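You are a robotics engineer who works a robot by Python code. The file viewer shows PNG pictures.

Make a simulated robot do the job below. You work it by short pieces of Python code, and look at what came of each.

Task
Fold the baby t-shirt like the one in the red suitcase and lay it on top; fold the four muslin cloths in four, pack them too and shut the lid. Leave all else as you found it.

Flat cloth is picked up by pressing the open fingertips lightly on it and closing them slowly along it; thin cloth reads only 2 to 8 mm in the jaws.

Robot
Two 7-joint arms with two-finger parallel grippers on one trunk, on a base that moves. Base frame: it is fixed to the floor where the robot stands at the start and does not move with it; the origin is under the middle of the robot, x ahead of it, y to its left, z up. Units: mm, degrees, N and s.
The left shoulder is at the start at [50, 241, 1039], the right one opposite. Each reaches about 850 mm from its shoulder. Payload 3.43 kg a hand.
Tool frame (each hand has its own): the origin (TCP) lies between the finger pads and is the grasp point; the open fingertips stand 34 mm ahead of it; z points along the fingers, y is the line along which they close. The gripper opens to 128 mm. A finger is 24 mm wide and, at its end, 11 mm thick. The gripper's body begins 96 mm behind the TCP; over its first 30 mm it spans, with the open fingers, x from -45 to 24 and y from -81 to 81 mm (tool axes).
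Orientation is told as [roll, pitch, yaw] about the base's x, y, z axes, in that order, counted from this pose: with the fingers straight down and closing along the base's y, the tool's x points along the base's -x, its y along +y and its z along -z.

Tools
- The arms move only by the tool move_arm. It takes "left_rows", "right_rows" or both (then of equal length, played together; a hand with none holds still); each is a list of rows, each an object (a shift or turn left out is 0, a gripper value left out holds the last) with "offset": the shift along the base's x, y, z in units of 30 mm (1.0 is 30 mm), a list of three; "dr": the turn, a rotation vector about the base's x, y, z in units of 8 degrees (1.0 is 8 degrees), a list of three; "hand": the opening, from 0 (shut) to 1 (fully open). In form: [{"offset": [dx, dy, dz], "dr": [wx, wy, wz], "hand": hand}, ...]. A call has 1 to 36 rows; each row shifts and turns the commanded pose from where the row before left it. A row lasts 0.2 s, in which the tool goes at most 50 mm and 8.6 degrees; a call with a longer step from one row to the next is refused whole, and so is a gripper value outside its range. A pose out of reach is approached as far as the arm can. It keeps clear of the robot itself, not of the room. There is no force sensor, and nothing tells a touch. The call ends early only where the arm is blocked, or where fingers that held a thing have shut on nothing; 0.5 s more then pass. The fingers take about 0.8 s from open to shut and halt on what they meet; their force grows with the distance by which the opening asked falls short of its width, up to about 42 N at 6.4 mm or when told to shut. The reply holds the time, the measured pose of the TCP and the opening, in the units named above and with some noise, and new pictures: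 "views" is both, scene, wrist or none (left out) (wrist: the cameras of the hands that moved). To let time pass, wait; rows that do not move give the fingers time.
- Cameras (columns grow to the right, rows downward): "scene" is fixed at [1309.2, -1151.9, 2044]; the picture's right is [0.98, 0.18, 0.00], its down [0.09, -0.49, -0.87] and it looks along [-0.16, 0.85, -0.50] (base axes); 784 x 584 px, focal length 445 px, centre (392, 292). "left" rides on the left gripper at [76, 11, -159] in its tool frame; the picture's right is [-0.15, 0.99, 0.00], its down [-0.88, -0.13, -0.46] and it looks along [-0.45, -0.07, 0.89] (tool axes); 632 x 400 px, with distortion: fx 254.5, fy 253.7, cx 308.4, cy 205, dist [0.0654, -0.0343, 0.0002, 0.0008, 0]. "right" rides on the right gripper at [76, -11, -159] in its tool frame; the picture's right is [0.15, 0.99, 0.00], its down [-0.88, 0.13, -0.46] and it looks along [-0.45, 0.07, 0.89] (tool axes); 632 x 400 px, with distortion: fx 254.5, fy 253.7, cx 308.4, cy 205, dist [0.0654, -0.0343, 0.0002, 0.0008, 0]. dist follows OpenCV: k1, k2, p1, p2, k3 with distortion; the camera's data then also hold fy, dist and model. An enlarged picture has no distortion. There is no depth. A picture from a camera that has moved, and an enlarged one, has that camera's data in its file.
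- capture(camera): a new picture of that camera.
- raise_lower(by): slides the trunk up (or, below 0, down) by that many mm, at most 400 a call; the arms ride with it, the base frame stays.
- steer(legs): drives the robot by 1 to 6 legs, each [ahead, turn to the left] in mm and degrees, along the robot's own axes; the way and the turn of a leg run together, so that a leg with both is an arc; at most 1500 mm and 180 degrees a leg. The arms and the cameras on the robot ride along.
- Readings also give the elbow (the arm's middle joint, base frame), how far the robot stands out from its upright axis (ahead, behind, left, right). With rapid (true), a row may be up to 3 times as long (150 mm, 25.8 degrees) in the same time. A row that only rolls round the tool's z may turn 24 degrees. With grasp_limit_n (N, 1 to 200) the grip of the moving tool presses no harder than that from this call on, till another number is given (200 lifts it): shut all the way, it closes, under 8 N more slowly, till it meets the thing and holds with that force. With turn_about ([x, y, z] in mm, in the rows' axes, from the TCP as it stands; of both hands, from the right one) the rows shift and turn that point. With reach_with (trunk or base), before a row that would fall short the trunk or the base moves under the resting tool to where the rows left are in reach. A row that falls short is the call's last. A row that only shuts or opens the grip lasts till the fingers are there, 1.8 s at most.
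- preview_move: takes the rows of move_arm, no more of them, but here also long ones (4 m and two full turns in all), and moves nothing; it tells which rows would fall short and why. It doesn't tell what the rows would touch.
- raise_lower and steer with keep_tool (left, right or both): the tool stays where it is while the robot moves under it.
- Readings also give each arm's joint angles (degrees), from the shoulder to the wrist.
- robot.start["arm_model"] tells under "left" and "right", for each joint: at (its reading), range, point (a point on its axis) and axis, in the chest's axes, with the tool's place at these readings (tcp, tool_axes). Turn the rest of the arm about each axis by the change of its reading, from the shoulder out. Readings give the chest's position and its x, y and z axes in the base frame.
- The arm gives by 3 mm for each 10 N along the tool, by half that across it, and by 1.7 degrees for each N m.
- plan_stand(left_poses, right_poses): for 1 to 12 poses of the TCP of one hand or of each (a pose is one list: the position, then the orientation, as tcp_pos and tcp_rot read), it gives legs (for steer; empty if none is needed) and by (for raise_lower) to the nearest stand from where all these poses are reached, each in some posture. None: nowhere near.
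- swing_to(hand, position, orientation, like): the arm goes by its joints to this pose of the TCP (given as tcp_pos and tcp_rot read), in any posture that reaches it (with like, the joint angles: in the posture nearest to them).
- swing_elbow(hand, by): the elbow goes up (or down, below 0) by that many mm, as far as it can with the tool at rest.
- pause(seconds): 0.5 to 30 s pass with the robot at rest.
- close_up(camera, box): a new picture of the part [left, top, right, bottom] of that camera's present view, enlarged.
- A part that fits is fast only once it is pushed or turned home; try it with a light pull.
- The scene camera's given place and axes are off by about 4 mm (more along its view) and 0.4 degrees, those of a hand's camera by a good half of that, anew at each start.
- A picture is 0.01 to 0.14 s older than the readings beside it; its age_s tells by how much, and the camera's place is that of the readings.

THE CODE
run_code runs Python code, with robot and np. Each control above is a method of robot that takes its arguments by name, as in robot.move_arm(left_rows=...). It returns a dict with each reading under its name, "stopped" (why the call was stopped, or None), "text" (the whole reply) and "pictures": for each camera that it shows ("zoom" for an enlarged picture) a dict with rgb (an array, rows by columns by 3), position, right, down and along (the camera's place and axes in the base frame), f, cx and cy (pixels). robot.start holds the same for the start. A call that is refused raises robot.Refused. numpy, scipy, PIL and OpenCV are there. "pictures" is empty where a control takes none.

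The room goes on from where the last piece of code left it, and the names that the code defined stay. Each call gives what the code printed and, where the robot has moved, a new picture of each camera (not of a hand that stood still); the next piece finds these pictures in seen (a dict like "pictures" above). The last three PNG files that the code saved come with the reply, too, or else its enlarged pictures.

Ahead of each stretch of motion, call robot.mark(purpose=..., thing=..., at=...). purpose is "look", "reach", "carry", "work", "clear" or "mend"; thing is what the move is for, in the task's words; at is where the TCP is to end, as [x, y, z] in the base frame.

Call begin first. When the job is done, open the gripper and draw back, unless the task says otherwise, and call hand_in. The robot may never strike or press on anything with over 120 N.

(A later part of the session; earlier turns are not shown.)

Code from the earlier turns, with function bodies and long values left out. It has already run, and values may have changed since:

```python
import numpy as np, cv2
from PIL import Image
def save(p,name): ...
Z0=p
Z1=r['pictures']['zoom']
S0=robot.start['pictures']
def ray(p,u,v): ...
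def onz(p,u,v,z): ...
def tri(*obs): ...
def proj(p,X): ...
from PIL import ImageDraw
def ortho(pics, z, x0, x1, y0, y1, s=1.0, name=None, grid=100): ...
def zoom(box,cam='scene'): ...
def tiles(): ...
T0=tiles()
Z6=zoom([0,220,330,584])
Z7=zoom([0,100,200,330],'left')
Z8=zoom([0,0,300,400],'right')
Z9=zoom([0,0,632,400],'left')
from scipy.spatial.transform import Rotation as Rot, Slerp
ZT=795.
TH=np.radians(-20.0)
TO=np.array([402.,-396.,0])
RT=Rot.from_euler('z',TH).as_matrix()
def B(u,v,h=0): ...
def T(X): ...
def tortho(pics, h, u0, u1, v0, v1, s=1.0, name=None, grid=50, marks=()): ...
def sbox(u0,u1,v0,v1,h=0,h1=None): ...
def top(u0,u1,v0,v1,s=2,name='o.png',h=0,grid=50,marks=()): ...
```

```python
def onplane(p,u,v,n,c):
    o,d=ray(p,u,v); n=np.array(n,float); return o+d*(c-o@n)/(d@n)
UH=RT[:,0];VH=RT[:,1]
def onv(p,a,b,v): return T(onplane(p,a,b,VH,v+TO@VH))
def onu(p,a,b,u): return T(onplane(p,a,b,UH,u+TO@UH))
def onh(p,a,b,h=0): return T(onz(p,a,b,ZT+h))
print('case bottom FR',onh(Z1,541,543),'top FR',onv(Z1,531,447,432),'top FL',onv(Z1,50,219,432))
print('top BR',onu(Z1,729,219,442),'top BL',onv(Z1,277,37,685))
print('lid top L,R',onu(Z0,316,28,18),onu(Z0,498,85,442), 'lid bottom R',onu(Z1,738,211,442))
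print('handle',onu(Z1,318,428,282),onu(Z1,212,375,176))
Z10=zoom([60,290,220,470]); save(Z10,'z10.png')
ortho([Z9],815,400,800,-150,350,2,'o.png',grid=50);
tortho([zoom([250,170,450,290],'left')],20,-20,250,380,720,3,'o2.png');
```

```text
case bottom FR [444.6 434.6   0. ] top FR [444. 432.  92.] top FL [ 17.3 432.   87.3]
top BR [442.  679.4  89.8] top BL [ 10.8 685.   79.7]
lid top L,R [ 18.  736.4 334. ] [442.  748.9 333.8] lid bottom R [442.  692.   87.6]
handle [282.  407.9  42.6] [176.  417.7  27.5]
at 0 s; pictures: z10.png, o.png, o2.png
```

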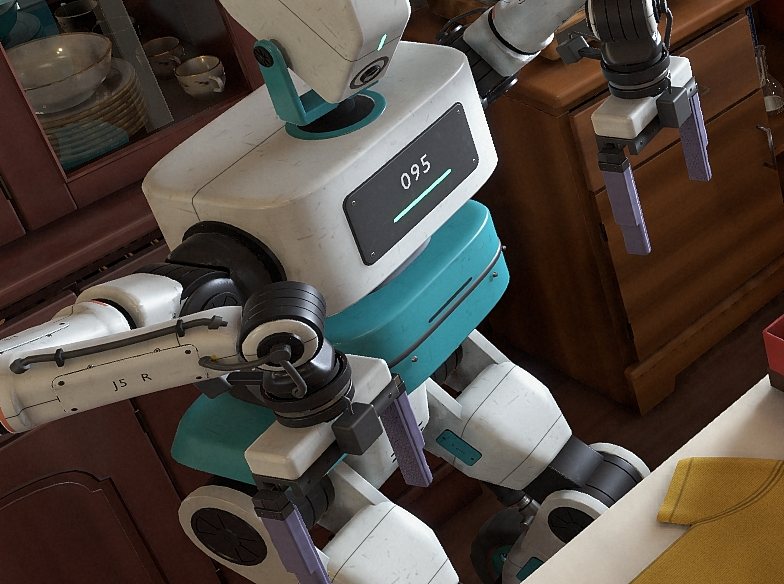

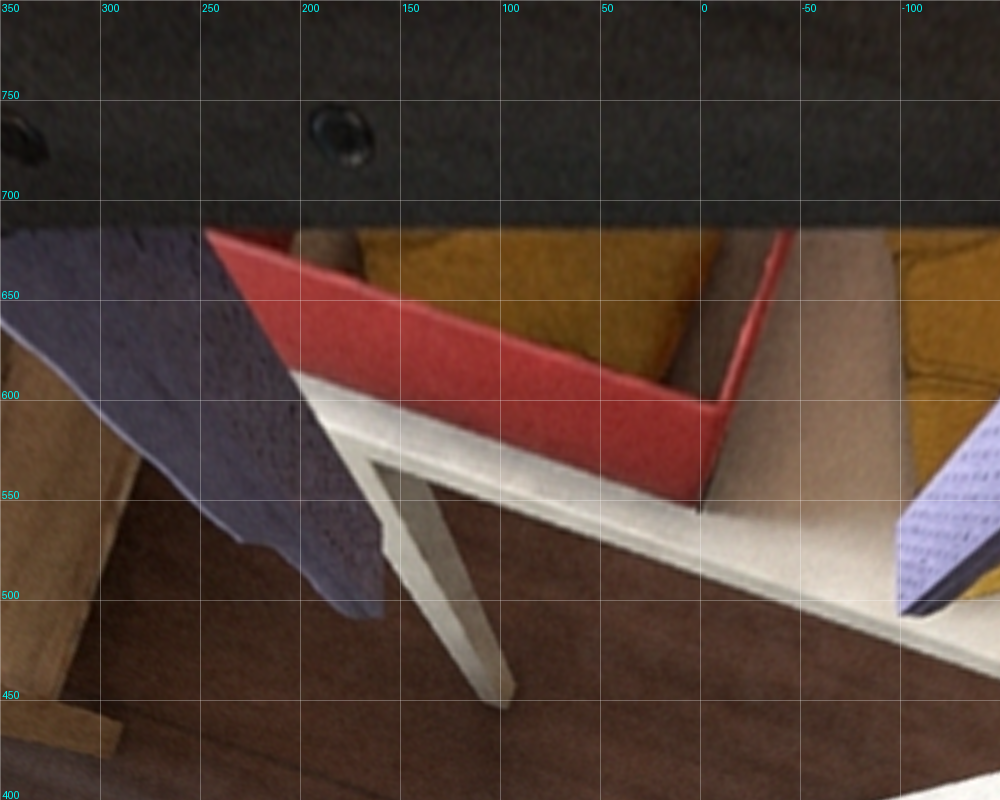

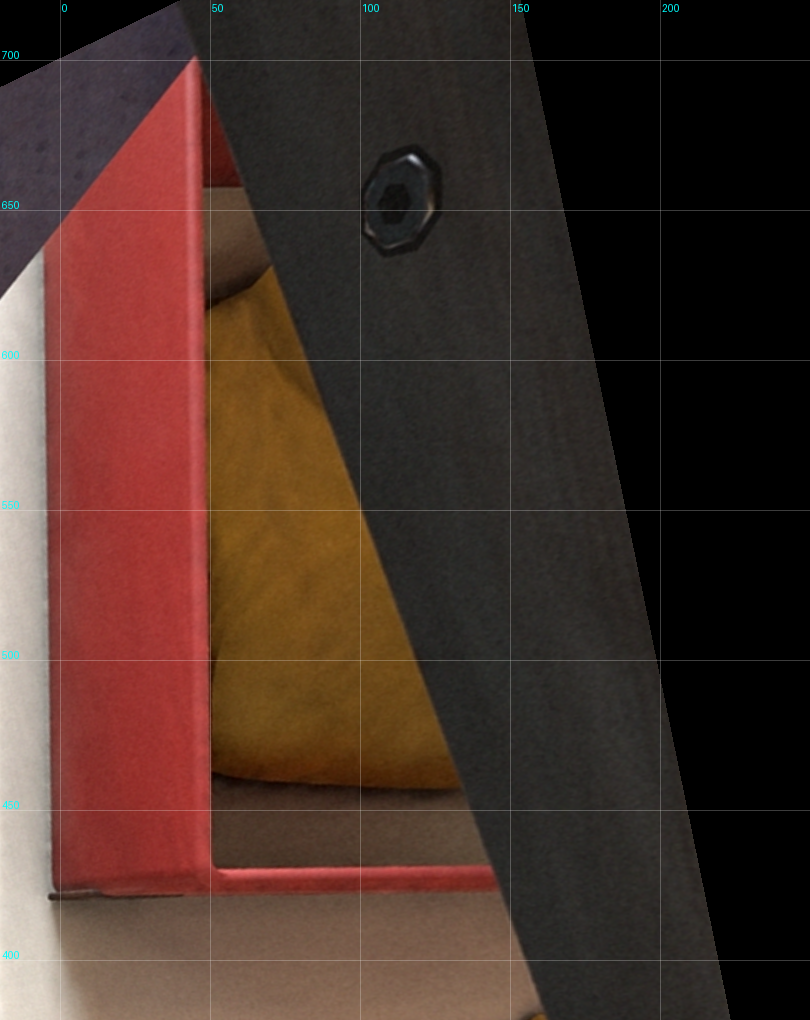

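```python
print('screen',onplane(Z10,414,185,[0,1,0],0),'belly',onplane(Z10,455,320,[0,1,0],0),onplane(Z10,450,300,[0,1,0],0),onplane(Z10,462,340,[0,1,0],0))
print('hip',onplane(Z10,420,430,[0,1,0],0),'thigh L',onplane(Z10,545,400,[0,1,0],150),'knee L',onplane(Z10,640,470,[0,1,0],150))
AM=robot.start['arm_model']
R0=np.diag([-1.,1,-1])
def rpy2R(a): return Rot.from_euler('xyz',a,degrees=True).as_matrix()@R0
def R2rpy(R): return Rot.from_matrix(R@R0).as_euler('xyz',degrees=True)
def fk(side,q):
    m=AM[side];R=np.eye(3);t=np.zeros(3);pts=[];axs=[]
    for i in range(7):
        a=np.array(m['axis'][i]);a=a/np.linalg.norm(a);p=np.array(m['point'][i])
        pts.append(R@p+t);axs.append(R@a)
        Ri=Rot.from_rotvec(a*np.radians(q[i]-m['at'][i])).as_matrix()
        t=t+R@(p-Ri@p);R=R@Ri
    return R@np.array(m['tcp'])+t,R@np.array(m['tool_axes']).T,np.array(pts),np.array(axs)
from scipy.optimize import least_squares
def ik(side,pos,R,q0,margin=3):
    rg=np.array(AM[side]['range']);lo=rg[:,0]+margin;hi=rg[:,1]-margin
    q=np.clip(np.array(q0,float),lo,hi)
    for it in range(80):
        p,Rq,pts,axs=fk(side,q)
        e=np.r_[pos-p,300*Rot.from_matrix(R@Rq.T).as_rotvec()]
        if np.linalg.norm(e)<0.3:break
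        J=np.vstack([np.cross(axs,p-pts).T,300*axs.T])
        w=np.ones(7)
        for k in range(3):
            Jw=J*w;dq=np.degrees(w*(Jw.T@np.linalg.solve(Jw@Jw.T+100*np.eye(6),e)))
            bad=((q<=lo+1e-6)&(dq<0))|((q>=hi-1e-6)&(dq>0))
            if not bad.any():break
            w[bad]=0
        dq*=min(1,15/np.abs(dq).max());q=np.clip(q+dq,lo,hi)
    return q,np.linalg.norm(e)
def ori(yaw=0,tu=0,tv=0):
    # yaw in table frame (0: closes along v, camera on the -u side); fingers lean toward +u by tu, toward +v by tv (deg)
    return RT@Rot.from_rotvec(np.radians([tv,-tu,0])).as_matrix()@Rot.from_euler('z',yaw,degrees=True).as_matrix()@R0
def tip2tcp(P,R): return P-34*R[:,2]
def chest(u,v,hd,z): 
    c=B(u,v);c[2]=z;return c,RT@Rot.from_euler('z',hd,degrees=True).as_matrix()
def chk(side,st,poses,q0=None):
    c,Rc=chest(*st);q=AM[side]['at'] if q0 is None else q0
    for (u,v,h,yaw,tu,tv) in poses:
        R=ori(yaw,tu,tv);P=tip2tcp(B(u,v,h),R)
        q,e=ik(side,Rc.T@(P-c),Rc.T@R,q)
        el=T(Rc@fk(side,q)[2][3]+c)
        print(side[0],(u,v,h,yaw,tu,tv),'err %.0f'%e,np.round(q).astype(int),'elbow',np.round(el).astype(int))
    return q
st=(-210,270,8,1120)
chk('right',st,[(345,52,0,0,0,0),(345,52,200,0,10,0),(345,52,390,0,25,0),(345,220,260,0,15,0),(345,385,20,0,15,0),(410,130,0,-90,0,0),(300,130,110,-90,0,0),(195,130,20,-90,30,0),(45,130,0,-90,0,0),(260,130,20,-90,-30,0),(285,60,0,0,0,0),(285,380,20,0,0,-20)])
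chk('left',st,[(115,52,0,0,0,0),(115,52,200,0,10,0),(115,52,390,0,25,0),(115,220,260,0,15,0),(115,385,20,0,15,0),(348,370,0,90,0,0),(260,370,20,90,30,0),(110,370,0,90,0,0),(200,370,20,90,-30,0),(175,60,0,0,0,0),(175,380,20,0,0,-20),(229,220,0,0,0,0),(125,620,280,0,0,20),(125,480,30,0,0,20)]);
```

```text
screen [ 163.7    0.  1040.6] belly [157.    0.  835.3] [159.5   0.  867.5] [157.2   0.  802.9]
hip [ 46.7   0.  628.4] thigh L [110.5 150.  546.1] knee L [232.  150.  430.7]
r (345, 52, 0, 0, 0, 0) err 4 [-63 144  36  87 118 -57  39] elbow [ 132 -100  427]
r (345, 52, 200, 0, 10, 0) err 0 [-37 140  38  93 121 -71  41] elbow [  60 -125  512]
r (345, 52, 390, 0, 25, 0) err 0 [-20 143  44  86 123 -82  39] elbow [  -2 -123  559]
r (345, 220, 260, 0, 15, 0) err 43 [-63 144  87  95  99 -91  66] elbow [128 -94 443]
r (345, 385, 20, 0, 15, 0) err 187 [-63 144  57 113  87 -47  83] elbow [131 -96 434]
r (410, 130, 0, -90, 0, 0) err 77 [-63 144  42  87 116 -54 134] elbow [132 -99 429]
r (300, 130, 110, -90, 0, 0) err 0 [-57 144  54  95 116 -74 145] elbow [119 -98 456]
r (195, 130, 20, -90, 30, 0) err 104 [-34 144  21 133  89 -35 169] elbow [  56 -114  525]
r (45, 130, 0, -90, 0, 0) err 58 [-43 144  26 141 105 -41 169] elbow [  83 -109  500]
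r (260, 130, 20, -90, -30, 0) err 71 [-63 144  42  89 136 -75 129] elbow [132 -99 429]
r (285, 60, 0, 0, 0, 0) err 0 [-63 136  42 102 105 -60  53] elbow [ 112 -138  417]
r (285, 380, 20, 0, 0, -20) err 248 [-63 144  61 110 105 -63  72] elbow [131 -95 435]
l (115, 52, 0, 0, 0, 0) err 120 [ 74 -20 -87  72  74 -93  98] elbow [ 94 430 247]
l (115, 52, 200, 0, 10, 0) err 88 [123 -20 -89  76 109 -79  98] elbow [ 58 425 482]
l (115, 52, 390, 0, 25, 0) err 88 [161 -20 -94  59 136 -81  80] elbow [-83 405 593]
l (115, 220, 260, 0, 15, 0) err 0 [ 150   -3 -103   99  134  -71   82] elbow [-31 503 589]
l (115, 385, 20, 0, 15, 0) err 0 [ 141   -5 -142  134   82  -26  118] elbow [ 15 506 554]
l (348, 370, 0, 90, 0, 0) err 0 [ 107   -9 -144   53  143  -62  121] elbow [108 499 396]
l (260, 370, 20, 90, 30, 0) err 59 [ 130   -2 -144  105  103  -30  169] elbow [ 53 527 513]
l (110, 370, 0, 90, 0, 0) err 0 [ 129    2 -139  120  116  -36  168] elbow [ 55 546 507]
l (200, 370, 20, 90, -30, 0) err 0 [ 101   -2 -130   58  142  -89  125] elbow [112 534 373]
l (175, 60, 0, 0, 0, 0) err 101 [ 72 -20 -80  65  68 -93  86] elbow [ 93 430 241]
l (175, 380, 20, 0, 0, -20) err 0 [ 63  37 -67 112  82 -85  61] elbow [ 13 719 214]
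l (229, 220, 0, 0, 0, 0) err 0 [ 74  -8 -81  71  72 -96  69] elbow [106 493 247]
l (125, 620, 280, 0, 0, 20) err 0 [ 139   47 -109  110  113 -112   48] elbow [-73 750 489]
l (125, 480, 30, 0, 0, 20) err 0 [ 112   21 -120  119   96  -81   83] elbow [ 69 648 424]
at 0 s; pictures: none, as the robot has not moved
```

```python
LAST=robot.start
def cur(side): return np.array(LAST[side+'_tcp_pos'],float),rpy2R(LAST[side+'_tcp_rot'])
def rows_lin(p0,R0_,p1,R1,n):
    d=(np.array(p1)-p0)/n/30; w=Rot.from_matrix(R1@R0_.T).as_rotvec(degrees=True)/n/8
    return [dict(offset=[float(x) for x in d],dr=[float(x) for x in w]) for i in range(n)]
p0,Ra=cur('left')
for fw,z in [(300,760),(380,760),(460,760),(380,829)]:
    pa=np.array([fw,40,z]);pb=np.array([fw,-260,z])
    rows=rows_lin(p0,Ra,pa,R0,6)+rows_lin(pa,R0,pb,R0,30)
    r=robot.preview_move(left_rows=rows); print(fw,z,r['text'])
print(r.keys())
Zl=zoom([150,480,250,584]); save(Zl,'zl.png')
```

```text
300 760 left hand would fall short: row 28, 29, 30, 31, 32, 33, 34, 35, 36 (row 28: the arm would meet the robot's body; short by 10.0 mm and 0.0 degrees; no clear posture reaches the last pose from here; it does with the tool turned by [-30.0, 0.0, 0.0] degrees about the base axes; with reach_with the robot looks for a place from which the rows are in reach)
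380 760 left hand would fall short: row 28, 29, 30, 31, 32, 33, 34, 35, 36 (row 28: the arm would meet the robot's body; short by 10.0 mm and 0.0 degrees; no clear posture reaches the last pose from here; it does with the tool turned by [-30.0, 0.0, 0.0] degrees about the base axes; with reach_with the robot looks for a place from which the rows are in reach)
460 760 left hand would fall short: row 24, 25, 26, 27, 28, 29, 30, 31, 32, 33, 34, 35, 36 (row 24: the arm would meet the robot's body; short by 5.0 mm and 0.0 degrees; no clear posture reaches the last pose from here; it does with the tool turned by [-30.0, 0.0, 0.0] degrees about the base axes; with reach_with the robot looks for a place from which the rows are in reach)
380 829 left hand would fall short: row 28, 29, 30, 31, 32, 33, 34, 35, 36 (row 28: the arm would meet the robot's body; short by 10.0 mm and 0.0 degrees; no clear posture reaches the last pose from here; it does with the tool turned by [-30.0, 0.0, 0.0] degrees about the base axes; with reach_with the robot looks for a place from which the rows are in reach)
dict_keys(['stopped', 'text', 'left hand would fall short', 'pictures'])
at 0 s; pictures: scene, zl.png
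```

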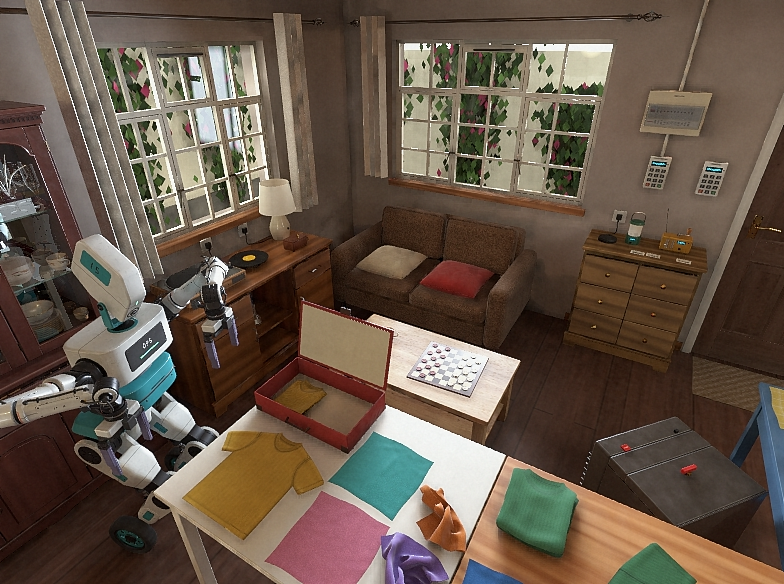

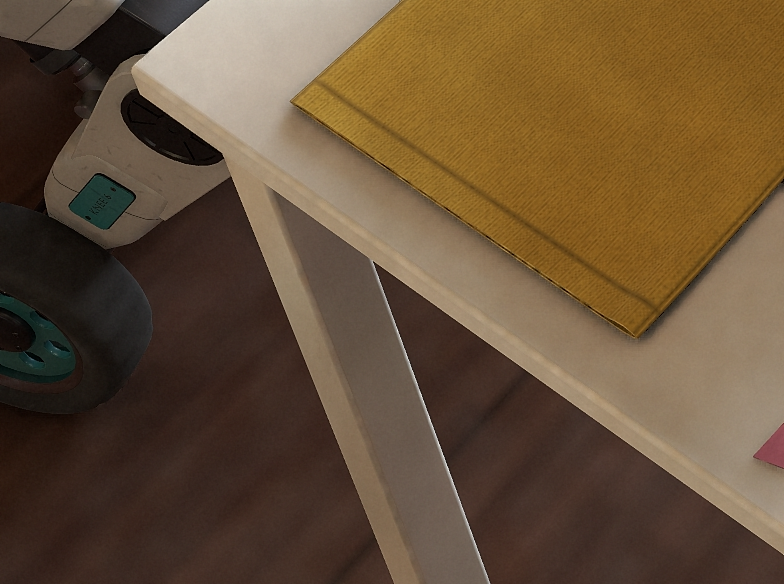

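```python
sc=S0['scene']
print('cabinet base',T(onz(sc,0,548,0)),T(onz(sc,95,478,0)),'sideboard',T(onz(sc,216,417,0)))
print('robot now',T([0,0,0]))
st=(-260,205,0,1039)
qr=chk('right',st,[(304,47,0,90,0,0)],q0=[110,25,100,70,-127,-90,0])
chk('right',st,[(304,47,150,90,15,0),(340,47,310,90,30,0),(200,47,150,90,35,0),(100,47,20,90,35,0),(295,47,0,90,0,0),(205,47,25,90,40,0),(229,50,0,180,0,0),(229,360,25,180,0,10)],q0=qr)
ql=chk('left',st,[(304,343,0,-90,0,0),(304,343,150,-90,15,0),(340,343,310,-90,30,0),(200,343,150,-90,35,0),(100,343,20,-90,35,0),(345,270,0,-90,0,0),(155,270,25,-90,40,0),(121,50,0,0,20,0),(121,360,25,0,20,0)])
print(robot.plan_stand.__doc__, robot.swing_to.__doc__, robot.move_arm.__doc__)
```

```text
cabinet base [-1054.4  -287.   -795. ] [-1055.6   148.8  -795. ] sideboard [-852.8  780.1 -795. ]
robot now [-513.2  234.6 -795. ]
r (304, 47, 0, 90, 0, 0) err 50 [ 111  -20  144   47 -136  -80 -100] elbow [ 71  59 335]
r (304, 47, 150, 90, 15, 0) err 79 [ 131  -20  144   55 -135  -83 -106] elbow [ 22  59 427]
r (340, 47, 310, 90, 30, 0) err 52 [ 144  -20  144   47 -137  -83 -100] elbow [-24  59 474]
r (200, 47, 150, 90, 35, 0) err 146 [ 164  -20  144  125 -106  -58 -169] elbow [-114   59  524]
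r (100, 47, 20, 90, 35, 0) err 174 [ 167  -20  144  141 -111  -52 -169] elbow [-128   59  528]
r (295, 47, 0, 90, 0, 0) err 57 [ 112  -20  144   48 -136  -81 -101] elbow [ 70  59 338]
r (205, 47, 25, 90, 40, 0) err 172 [ 143  -20  144  118  -94  -56 -169] elbow [-20  59 470]
r (229, 50, 0, 180, 0, 0) err 128 [ 102  -20  144   24 -144  -96 -169] elbow [ 82  59 289]
r (229, 360, 25, 180, 0, 10) err 212 [  97  -20  144    5 -120  -97 -161] elbow [ 85  59 263]
l (304, 343, 0, -90, 0, 0) err 0 [ 100   22 -103   69  102  -85  -44] elbow [ 81 543 293]
l (304, 343, 150, -90, 15, 0) err 0 [116  28 -99  82 100 -88 -36] elbow [ 45 573 368]
l (340, 343, 310, -90, 30, 0) err 0 [128  23 -94  70  98 -92 -43] elbow [ 21 549 425]
l (200, 343, 150, -90, 35, 0) err 0 [ 126   42 -100  128   85  -82   -3] elbow [-10 638 384]
l (100, 343, 20, -90, 35, 0) err 45 [ 104   33 -101  141   67  -92   20] elbow [ 54 597 305]
l (345, 270, 0, -90, 0, 0) err 0 [ 95   3 -96  43  98 -90 -51] elbow [100 444 269]
l (155, 270, 25, -90, 40, 0) err 0 [ 107   21 -106  137   57  -90   29] elbow [ 75 540 324]
l (121, 50, 0, 0, 20, 0) err 0 [ 88 -15 -87  89  69 -98 102] elbow [ 84 345 236]
l (121, 360, 25, 0, 20, 0) err 0 [ 88  47 -79 138  76 -98  89] elbow [ 17 658 238]
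None None None
at 0 s; pictures: none, as the robot has not moved
```

```python
rng=np.random.default_rng(0)
def allik(side,st,pose,n=30):
    c,Rc=chest(*st);u,v,h,yaw,tu,tv=pose;R=ori(yaw,tu,tv);P=tip2tcp(B(u,v,h),R);rg=np.array(AM[side]['range']);out=[]
    for i in range(n):
        q,e=ik(side,Rc.T@(P-c),Rc.T@R,rng.uniform(rg[:,0],rg[:,1]))
        if e<1: out.append((np.round(q).astype(int).tolist(),np.round(T(Rc@fk(side,q)[2][3]+c)).astype(int).tolist()))
    for o in sorted(out): print(o)
allik('right',st,(304,47,0,90,0,0),40)
```

```text
code9:31: RuntimeWarning: divide by zero encountered in scalar divide
  dq*=min(1,15/np.abs(dq).max());q=np.clip(q+dq,lo,hi)
([73, 19, -54, 70, -117, 112, 131], [78, -123, 168])
([73, 19, -53, 70, -118, 112, 131], [78, -123, 167])
([73, 20, -54, 70, 63, -111, -49], [78, -124, 170])
([104, 24, -110, 70, 107, -81, -47], [74, -143, 309])
([114, 19, -128, 70, -57, 72, 129], [68, -121, 352])
([116, 17, -133, 70, 128, -69, -53], [66, -111, 365])
([121, 12, -144, 70, -41, 64, 122], [61, -88, 386])
at 0 s; pictures: none, as the robot has not moved
```

```python
def show(r):
    global LAST
    LAST=r
    print('t',r['clock'],'stopped',r['stopped'])
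    for s in ('left','right'):
        R=rpy2R(r[s+'_tcp_rot']);tip=T(np.array(r[s+'_tcp_pos'])+34*R[:,2])
        print(' ',s[0],'tip',tip,'w',r[s+'_gripper_width'],'elb',T(r[s+'_elbow']).round(),'q',np.round(r[s+'_joint angles']).astype(int))
def base(r=None):
    r=r or LAST;a=np.array(r['chest axes'][0]);c=T(r['chest position'])
    return (c[0],c[1],np.degrees(np.arctan2(a[1],a[0])-TH),r['chest position'][2])
robot.mark(purpose='reach',thing='baby t-shirt',at=list(B(304,343,34)))
r=robot.steer(legs=[[40,-35],[216,15]]);show(r);print(r['text']);print(base())
```

```text
t 3.6 stopped None
  l tip [177.1 251.4 213.7] w 127.9 elb [ 26. 507. 434.] q [ 129   14 -101   78  127  -97   63]
  r tip [  62.6 -147.9  106.4] w 127.9 elb [-189. -314.  373.] q [  0 114  15 124 118 -89  36]
clock: 3.6
left_tcp_pos: [654.3, -220.3, 1042.7]
left_tcp_rot: [0.0, -0.1, -19.6]
left_gripper_width: 127.9
left_joint angles: [129.0, 13.7, -100.9, 78.0, 127.0, -97.2, 63.1]
left_elbow: [600.0, 71.0, 1229.0]
right_tcp_pos: [410.2, -556.3, 935.4]
right_tcp_rot: [-0.1, -0.1, -19.5]
right_gripper_width: 127.9
right_joint angles: [0.1, 113.5, 15.2, 123.6, 117.7, -88.9, 36.4]
right_elbow: [117.0, -626.0, 1168.0]
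trunk travel left (down, up): [-211.0, 190.0]
robot x, y, heading: [226.1, -111.4, -19.6]
stands out: [480.0, 280.0, 360.0, 600.0]
chest position: [227.9, -109.8, 1039.4]
chest axes: [[0.9422, -0.3351, -0.0003], [0.3351, 0.9422, -0.0001], [0.0004, 0.0, 1.0]]
(np.float64(-261.486650298633), np.float64(209.39432111592805), np.float64(0.4217156947959259), 1039.4)
at 4 s; pictures: scene, right, left
```

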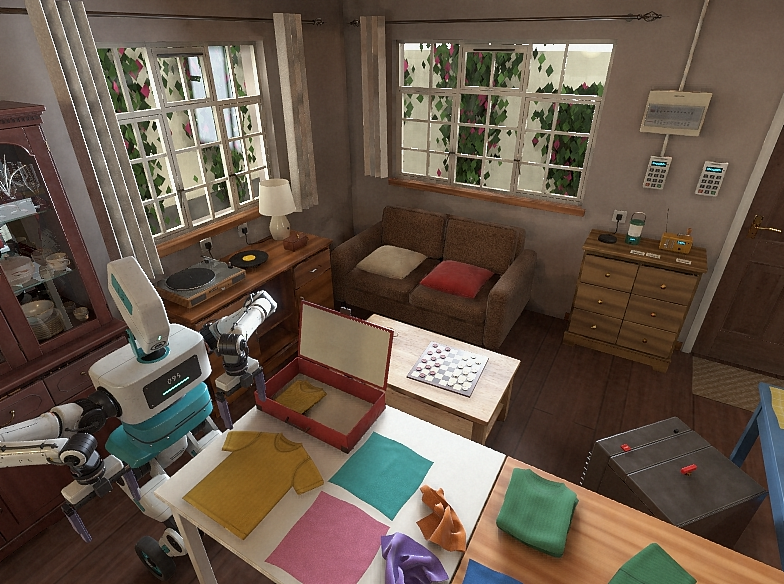

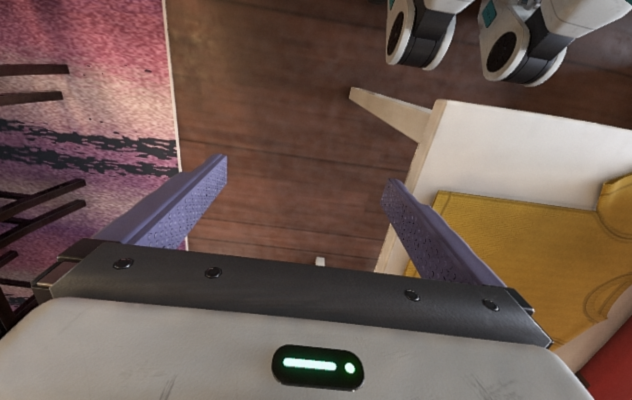

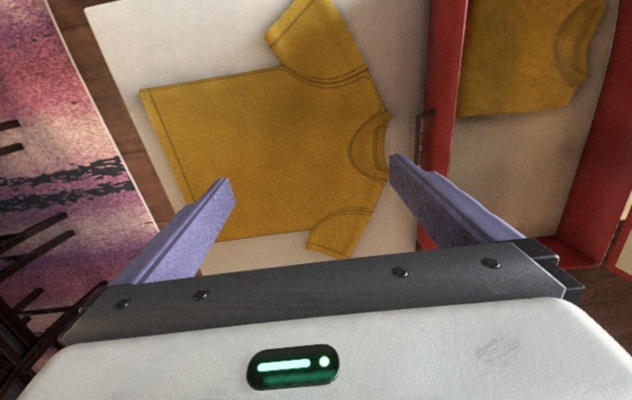

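```python
L1=zoom([70,0,420,280],'left');R1=zoom([400,80,632,300],'right')
W1=dict(seen)
tortho([L1],0,-30,470,-30,450,2,'o.png');tortho([R1],0,-30,470,-30,450,2,'o2.png');
Lm=zoom([430,0,632,130],'left');save(Lm,'o3.png')
```

```text
at 4 s; pictures: o.png, o2.png, o3.png
```

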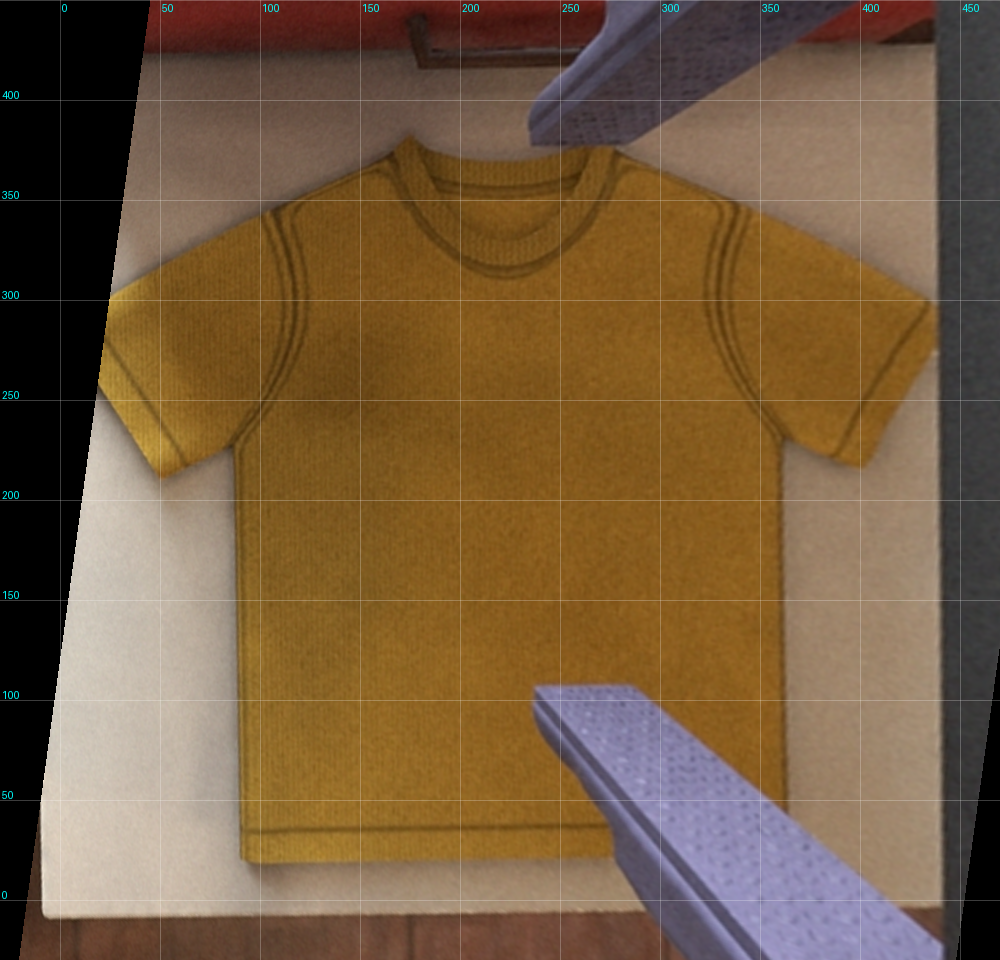

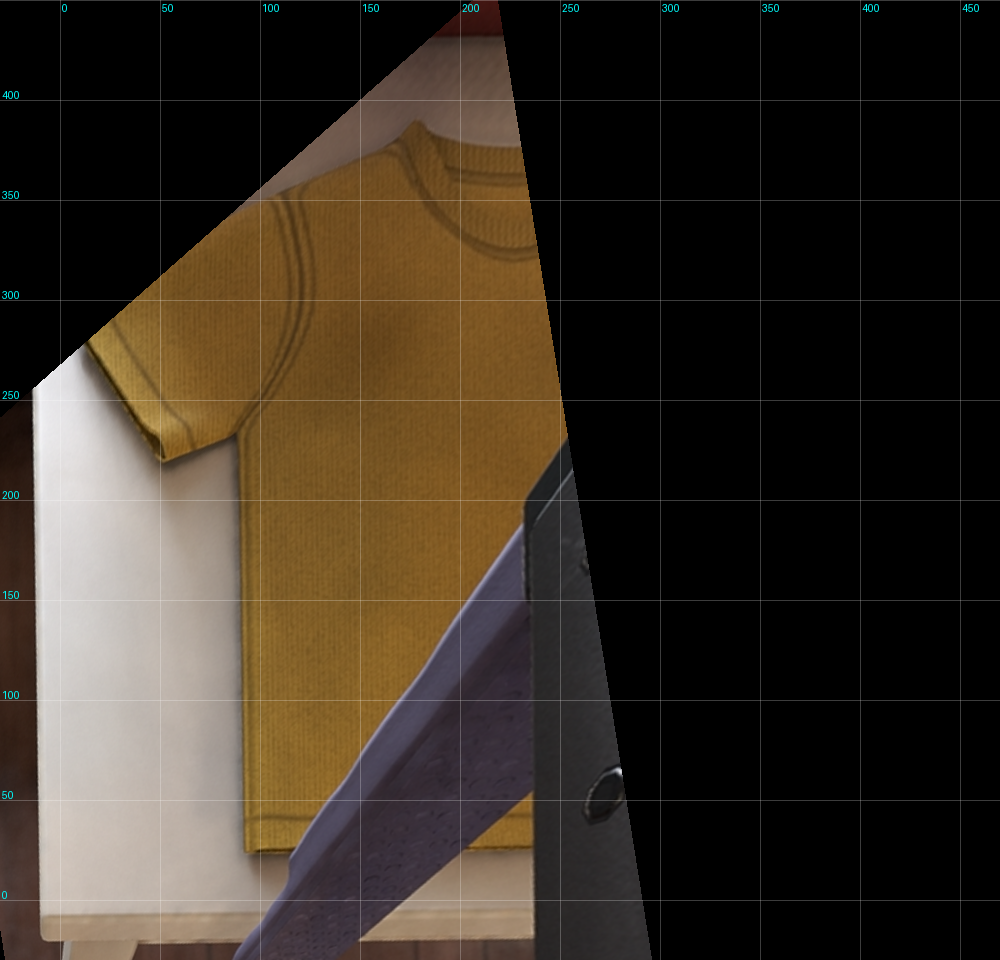

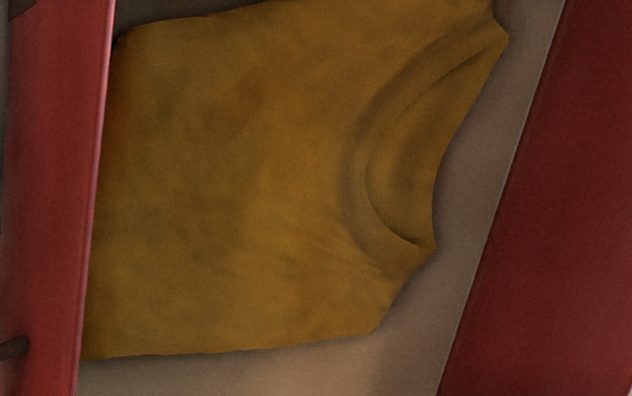

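```python
SC0={k:np.array(S0['scene'][k],float) for k in ('position','right','down','along')}
CORR=[((-9,-8,1),(1.5,1,2)),((91,21,5),(96,31,2)),((51,212,6),(56,222,2)),((87,228,5),(94,237,2)),((175,381,5),(182,389,2)),((358.5,231,5),(365,238,2)),((398,216.5,5),(402,224,2)),((437,428,1),(445,432,2))]
OBS=[(B(*a),proj(S0['scene'],B(*b))[0]) for a,b in CORR]
def applyc(p,x):
    q=dict(p);R=Rot.from_rotvec(np.radians(x[:3])).as_matrix()
    q['position']=SC0['position']+x[3:]
    for k in ('right','down','along'): q[k]=R@SC0[k]
    return q
def fitscene():
    global XS,SCN
    f=lambda x:np.r_[np.concatenate([(proj(applyc(S0['scene'],x),X)[0]-uv)/0.35 for X,uv in OBS]),x[:3]/0.4,x[3:]/5]
    s=least_squares(f,np.zeros(6));XS=s.x;SCN=applyc(S0['scene'],XS);print('scene corr',np.round(XS,2).tolist(),'res px',np.round(s.fun[:-6]*.35,1))
fitscene()
def zoom(box,cam='scene'):
    p=robot.close_up(camera=cam,box=[int(b) for b in box])['pictures']['zoom']
    return applyc(p,XS) if cam=='scene' else p
p=top(-30,470,-30,450,2,'o.png',h=5)
def tippose(u,v,h,yaw,tu=0,tv=0):
    R=ori(yaw,tu,tv);return tip2tcp(B(u,v,h),R),R
pr,Rr=cur('right');P,R=tippose(298,38,90,90)
print(robot.preview_move(right_rows=rows_lin(pr,Rr,P,R,12))['text'])
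pl,Rl=cur('left');P,R=tippose(298,335,90,-90)
print(robot.preview_move(left_rows=rows_lin(pl,Rl,P,R,12))['text'])
```

```text
scene corr [-0.02, 0.15, 0.36, 2.13, -3.7, 5.07] res px [-0.3 -0.1 -0.   0.2  0.1  0.1 -0.1 -0.1  0.  -0.1 -0.1 -0.3  0.3  0.2
  0.1 -0. ]
right hand would fall short: row 11, 12 (row 11: joint 1, 2 at its end (1 is at the shoulder); short by 13.0 mm and 4.0 degrees; another posture of the arm reaches the last pose; with reach_with the robot looks for a place from which the rows are in reach)
every row is in reach
at 4 s; pictures: scene, o.png
```

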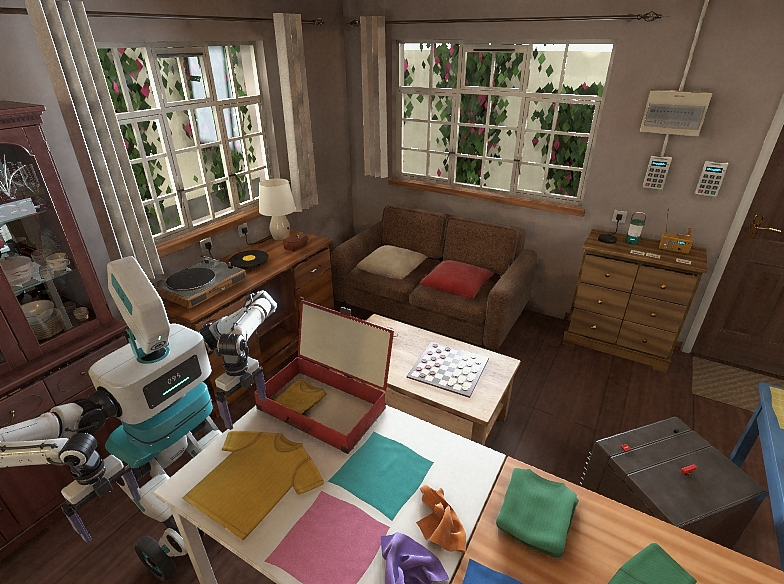

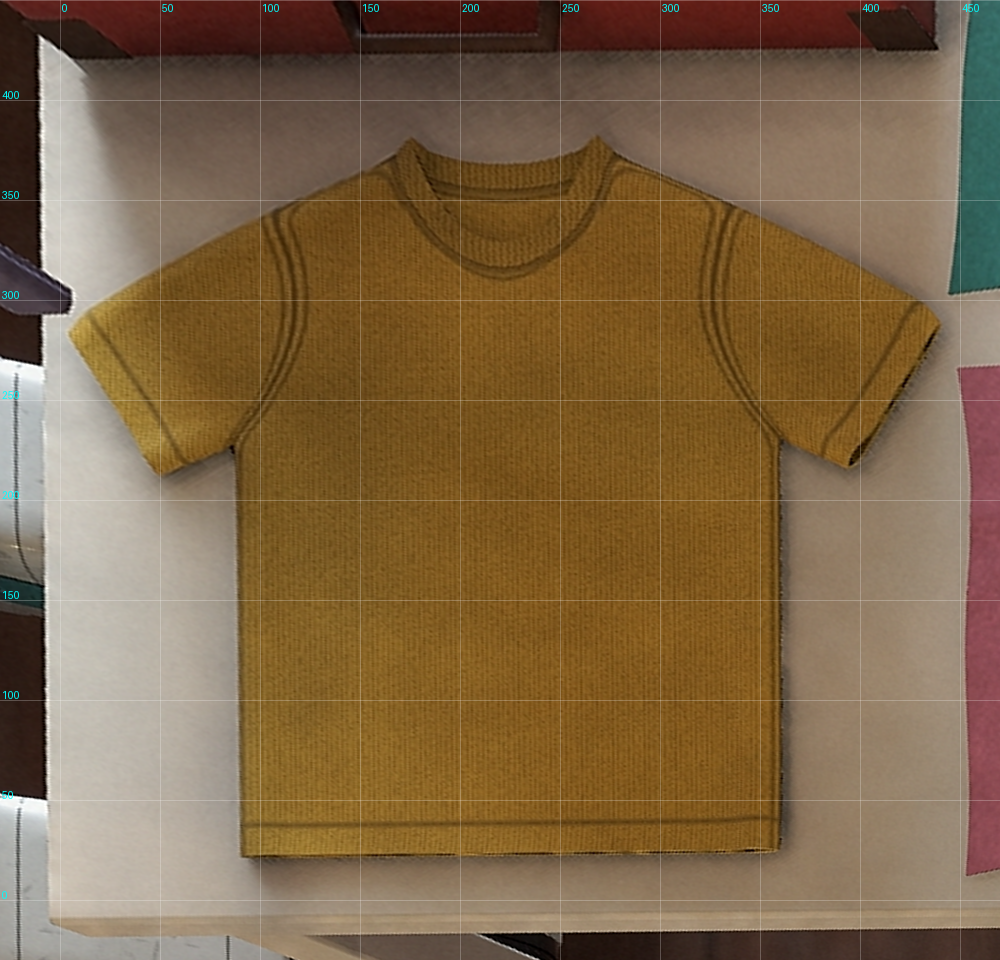

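```python
c=np.array(LAST['chest position']);Rc=np.array(LAST['chest axes']).T
print(Rc)
def ikw(side,P,R,q0):
    c=np.array(LAST['chest position']);Rc=RT@Rot.from_euler('z',base()[2],degrees=True).as_matrix()
    return ik(side,Rc.T@(P-c),Rc.T@R,q0)
def fkw(side,q):
    c=np.array(LAST['chest position']);Rc=RT@Rot.from_euler('z',base()[2],degrees=True).as_matrix()
    p,R,pts,ax=fk(side,q);return Rc@p+c,Rc@R,pts@Rc.T+c
P,R=tippose(300,39,110,90)
q1,e=ikw('right',P,R,[104,24,-100,70,107,-81,-47]);print(q1,e)
q0=np.array(LAST['right_joint angles'])
for s in np.linspace(0,1,11):
    p,Rq,pts=fkw('right',q0+(q1-q0)*s);print(round(s,1),T(p+34*Rq[:,2]).round(),'dir',np.round(Rq[:,2]@RT,2).tolist(),'elb',T(pts[3]).round(),'wr',T(pts[5]).round())
```

```text
[[ 0.9  0.3  0. ]
 [-0.3  0.9  0. ]
 [-0.  -0.   1. ]]
[ 111.3   24.9 -101.8   66.5  108.6  -95.4  -49.1] 0.15166402281812763
0.0 [  62. -148.  106.] dir [0.0, -0.0, -1.0] elb [-189. -313.  373.] wr [  62. -147.  376.]
0.1 [  79. -163.   99.] dir [0.04, 0.16, -0.99] elb [-203. -331.  326.] wr [  67. -206.  365.]
0.2 [  98. -163.   84.] dir [0.07, 0.31, -0.95] elb [-200. -340.  278.] wr [  80. -248.  339.]
0.3 [ 122. -147.   66.] dir [0.07, 0.44, -0.89] elb [-179. -340.  235.] wr [ 104. -267.  307.]
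0.4 [ 149. -117.   51.] dir [0.03, 0.54, -0.84] elb [-143. -332.  203.] wr [ 139. -262.  278.]
0.5 [176. -77.  41.] dir [-0.02, 0.58, -0.81] elb [ -98. -315.  187.] wr [ 182. -234.  261.]
0.6 [200. -34.  38.] dir [-0.09, 0.57, -0.81] elb [ -49. -291.  189.] wr [ 225. -188.  258.]
0.7 [222.   5.  42.] dir [-0.14, 0.5, -0.85] elb [  -3. -261.  209.] wr [ 260. -131.  272.]
0.8 [245.  32.  52.] dir [-0.15, 0.38, -0.91] elb [  33. -225.  244.] wr [285. -70. 298.]
0.9 [270.  44.  72.] dir [-0.1, 0.21, -0.97] elb [  56. -185.  292.] wr [298. -12. 335.]
1.0 [300.  39. 110.] dir [0.0, -0.0, -1.0] elb [  62. -142.  346.] wr [300.  39. 380.]
at 4 s; pictures: none, as the robot has not moved
```

```python
from scipy.interpolate import CubicHermiteSpline,PchipInterpolator
# K[side] = commanded [u,v,h(fingertip),yaw,tu,tv,opening mm]
def kfrom(side,yaw0=0):
    P,R=cur(side);tip=T(P+34*R[:,2]);M=RT.T@R@R0
    s=least_squares(lambda x:Rot.from_matrix(ori(*x)@R.T).as_rotvec(),[yaw0,0,0])
    return np.r_[tip,s.x,LAST[side+'_gripper_width']]
K={'left':kfrom('left'),'right':kfrom('right')}
NM=['u','v','h','yaw','tu','tv','w']
def traj(side,keys,ease=True):
    ks=[K[side].copy()];ts=[0]
    for n,d in keys:
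        k=ks[-1].copy()
        for a,x in d.items():
            if a[0]=='d': k[NM.index(a[1:])]+=x
            else: k[NM.index(a)]=x
        ks.append(k);ts.append(ts[-1]+n)
    ks=np.array(ks);ts=np.array(ts,float)
    dv=PchipInterpolator(ts,ks).derivative()(ts)
    if ease: dv[0]*=0.3;dv[-1]*=0.2
    out=CubicHermiteSpline(ts,ks,dv)(np.arange(ts[-1]+1))
    out[:,6]=np.interp(np.arange(ts[-1]+1),ts,ks[:,6])
    return out
def torows(tr):
    rows=[];P0,Ra=tippose(*tr[0][:6])
    for k in tr[1:]:
        P,R=tippose(*k[:6]);d=P-P0;w=Rot.from_matrix(R@Ra.T).as_rotvec(degrees=True)
        rows.append(dict(offset=[float(x) for x in d/30],dr=[float(x) for x in w/8],hand=float(np.clip(k[6]/128,0,1))));P0,Ra=P,R
    return rows
def go(left=None,right=None,dry=False,check=True,**kw):
    tr={s:(k if isinstance(k,np.ndarray) else traj(s,k)) for s,k in (('left',left),('right',right)) if k is not None}
    n=max(len(t) for t in tr.values())
    tr={s:np.vstack([t]+[t[-1:]]*(n-len(t))) for s,t in tr.items()}
    rows={s:torows(t) for s,t in tr.items()}
    for s,rw in rows.items():
        mx=max(np.linalg.norm(r['offset'])*30 for r in rw);mr=max(np.linalg.norm(r['dr'])*8 for r in rw)
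        if dry or mx>50 or mr>8.6: print(s,'rows',len(rw),'max step %.0f mm %.1f deg'%(mx,mr))
    if dry or check:
        t=robot.preview_move(**{s+'_rows':rw[:36] for s,rw in rows.items()})['text']
        if dry or 'every row' not in t:
            print('PREVIEW:',t); 
            if not dry: raise RuntimeError('not in reach')
            return
    for i in range(0,n-1,36):
        r=robot.move_arm(**{s+'_rows':rw[i:i+36] for s,rw in rows.items()},**kw)
        for s,t in tr.items(): K[s]=t[min(i+36,n-1)].copy()
        if r['stopped']:
            show(r);print(r['text'][:600]);raise RuntimeError('stopped')
    show(r)
    for s in tr: print('  err',s[0],kfrom(s,K[s][3])[:6]-K[s][:6])
    return r
def mark(purpose,thing,u,v,h): robot.mark(purpose=purpose,thing=thing,at=[float(x) for x in B(u,v,h+34)])
mark('reach','baby t-shirt',300,39,0)
P,R=tippose(300,39,130,90)
r=robot.swing_to(hand='right',position=list(P),orientation=list(R2rpy(R)),like=[111,25,-102,66,108,-95,-49]);show(r)
K['right']=np.array([300,39,130,90,0,0,128.])
go(left=[(9,dict(u=280,v=325,h=110,yaw=-62,tu=0,tv=0,w=65)),(6,dict(u=297,v=334,h=22,yaw=-90,w=50))],right=[(7,dict(h=110,w=70)),(8,dict(h=22,w=50))]);
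```

```text
t 8.0 stopped None
  l tip [177.5 251.3 213.8] w 127.9 elb [ 26. 507. 434.] q [ 129   14 -101   78  127  -97   63]
  r tip [300.6  39.  129.9] w 127.9 elb [  58. -136.  361.] q [ 115   24 -105   65  112  -96  -50]
t 12.0 stopped None
  l tip [297.5 334.   22. ] w 49.3 elb [ 80. 539. 303.] q [ 102   20 -102   68  104  -87  -43]
  r tip [300.7  39.2  22. ] w 49.3 elb [  68. -150.  316.] q [ 106   26 -108   72  107  -84  -47]
  err l [ 0.5 -0.   0.   0.  -0.3  0.1]
  err r [ 0.7  0.2  0.  -0.2 -0.1 -0.1]
at 12 s; pictures: scene, right, left
```

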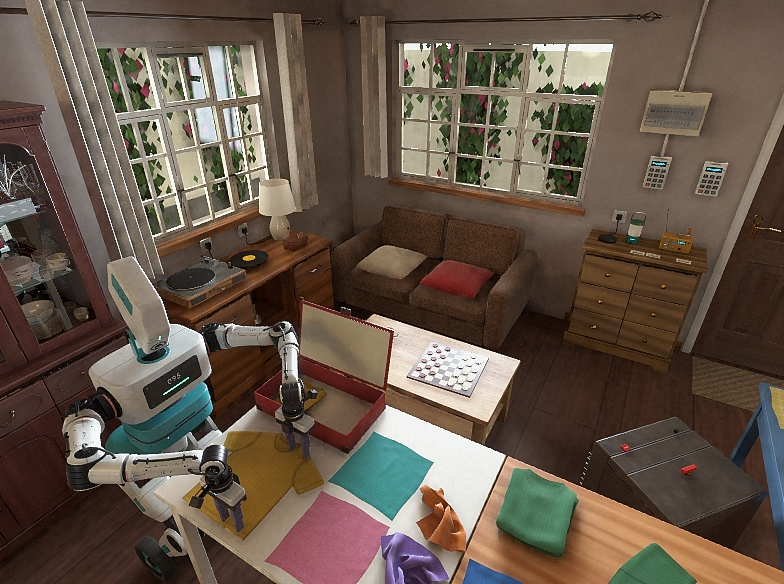

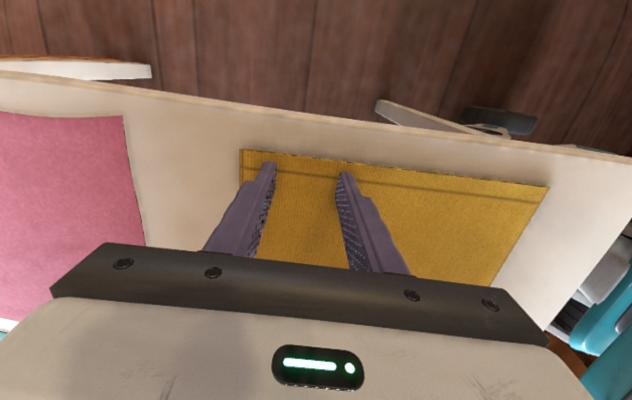

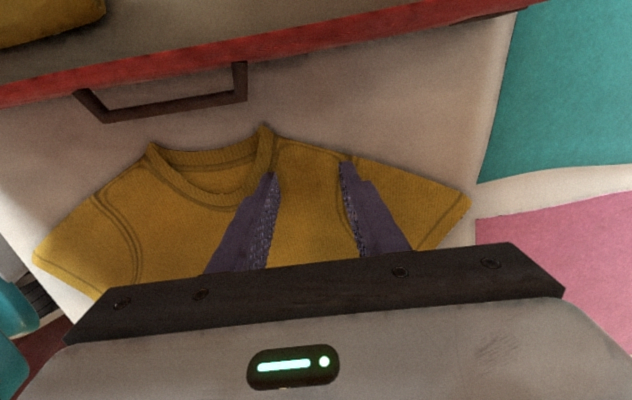

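```python
def wz(side,box=(130,60,490,270)): return zoom(box,side)
a=tortho([wz('left',(100,80,500,270))],4,150,450,280,440,3,'o.png',marks=[(272,334),(322,334)])
b=tortho([wz('right',(100,80,500,270))],4,200,500,-20,140,3,'o2.png',marks=[(275,39),(325,39)])
```

```text
at 12 s; pictures: o.png, o2.png
```

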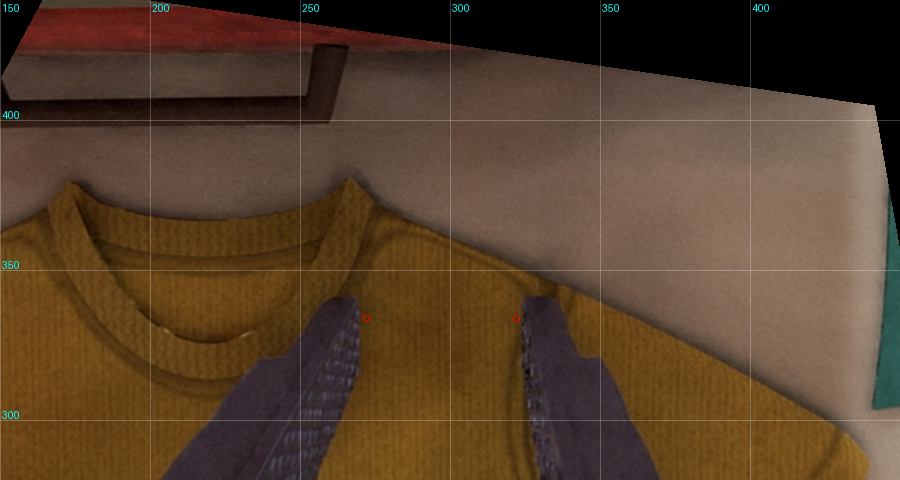

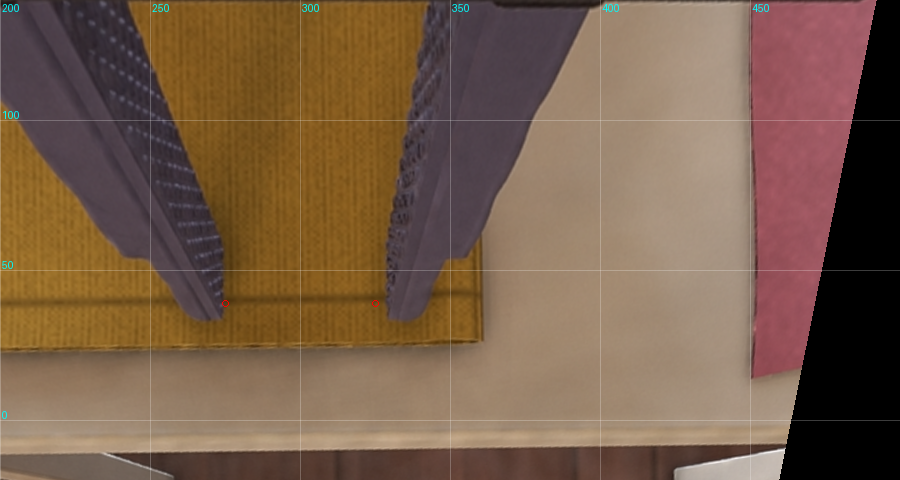

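```python
go(left=[(2,dict(h=8,u=296.5,v=333)),(3,dict(h=0))],right=[(2,dict(h=8,u=300,v=40)),(3,dict(h=0))]);
save(zoom((230,120,400,230),'left'),'o.png');save(zoom((220,110,390,220),'right'),'o2.png');save(zoom((200,490,280,550)),'o3.png')
```

```text
t 13.1 stopped None
  l tip [296.8 333.3   7.4] w 49.3 elb [ 80. 540. 295.] q [ 101   20 -102   69  102  -86  -43]
  r tip [300.7  39.9   7.4] w 49.3 elb [  71. -150.  308.] q [ 104   26 -108   72  106  -83  -46]
  err l [ 0.3  0.3  7.4  0.1  0.1 -0.1]
  err r [ 0.7 -0.1  7.4 -0.2  0.2 -0.1]
at 13 s; pictures: scene, right, left, o.png, o2.png, o3.png
```

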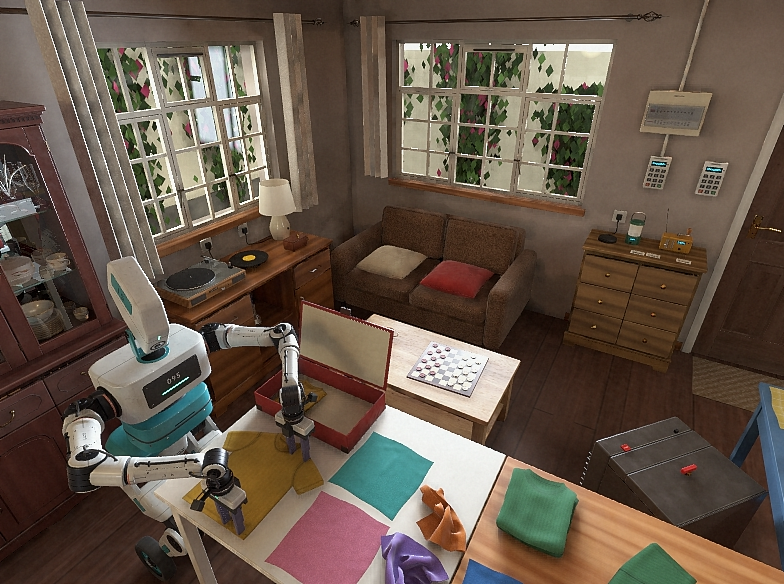

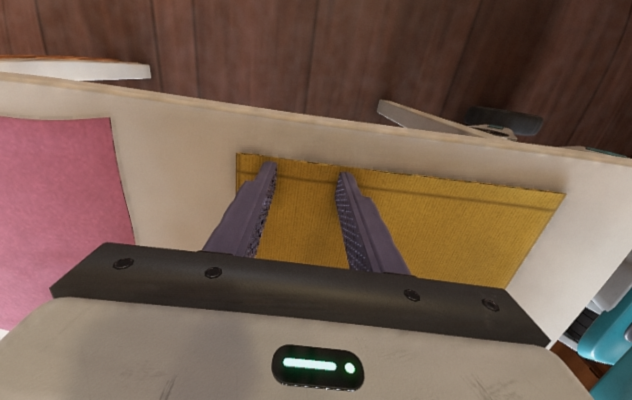

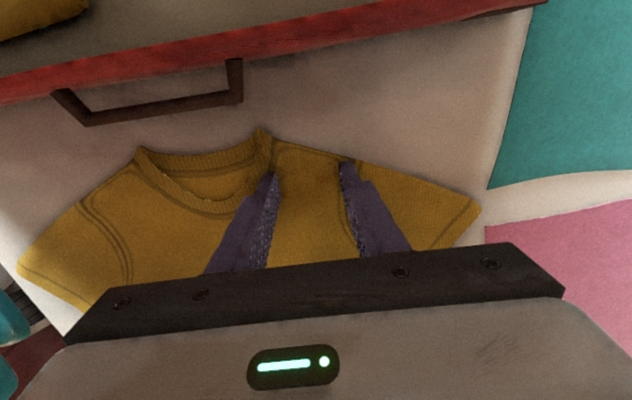

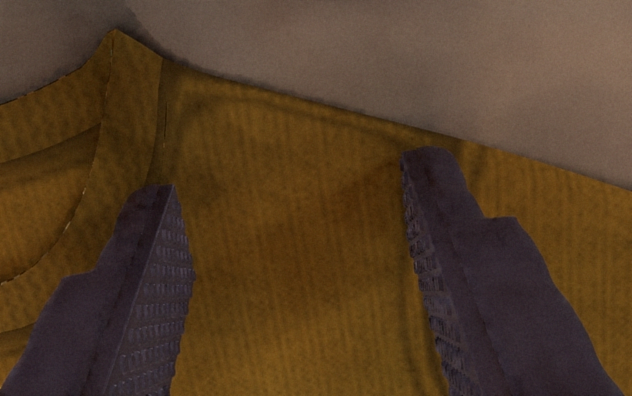

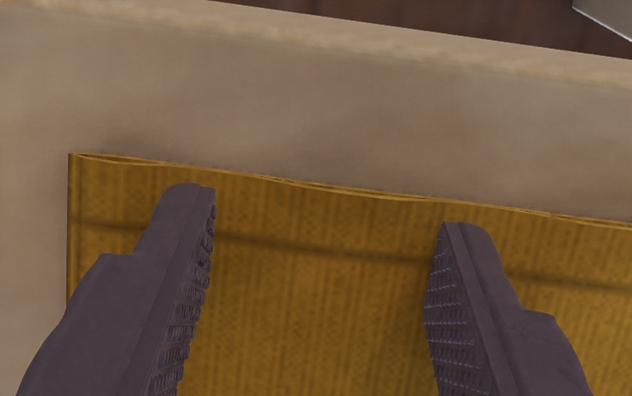

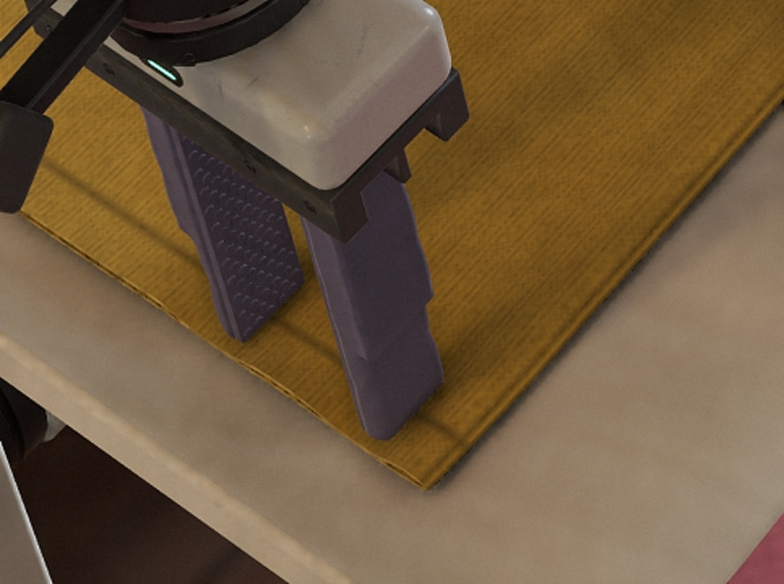

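```python
mark('work','baby t-shirt',300,40,4)
go(left=[(1,dict(h=3.5))],right=[(1,dict(h=3.5))]);
```

```text
t 13.5 stopped None
  l tip [296.9 333.3   7.5] w 49.3 elb [ 80. 540. 295.] q [ 101   20 -102   69  102  -86  -43]
  r tip [300.7  39.8   7.5] w 49.3 elb [  71. -150.  308.] q [ 104   26 -108   72  106  -83  -47]
  err l [0.4 0.3 4.  0.1 0.  0. ]
  err r [ 0.7 -0.2  4.  -0.2  0.1 -0.2]
at 14 s; pictures: scene
```

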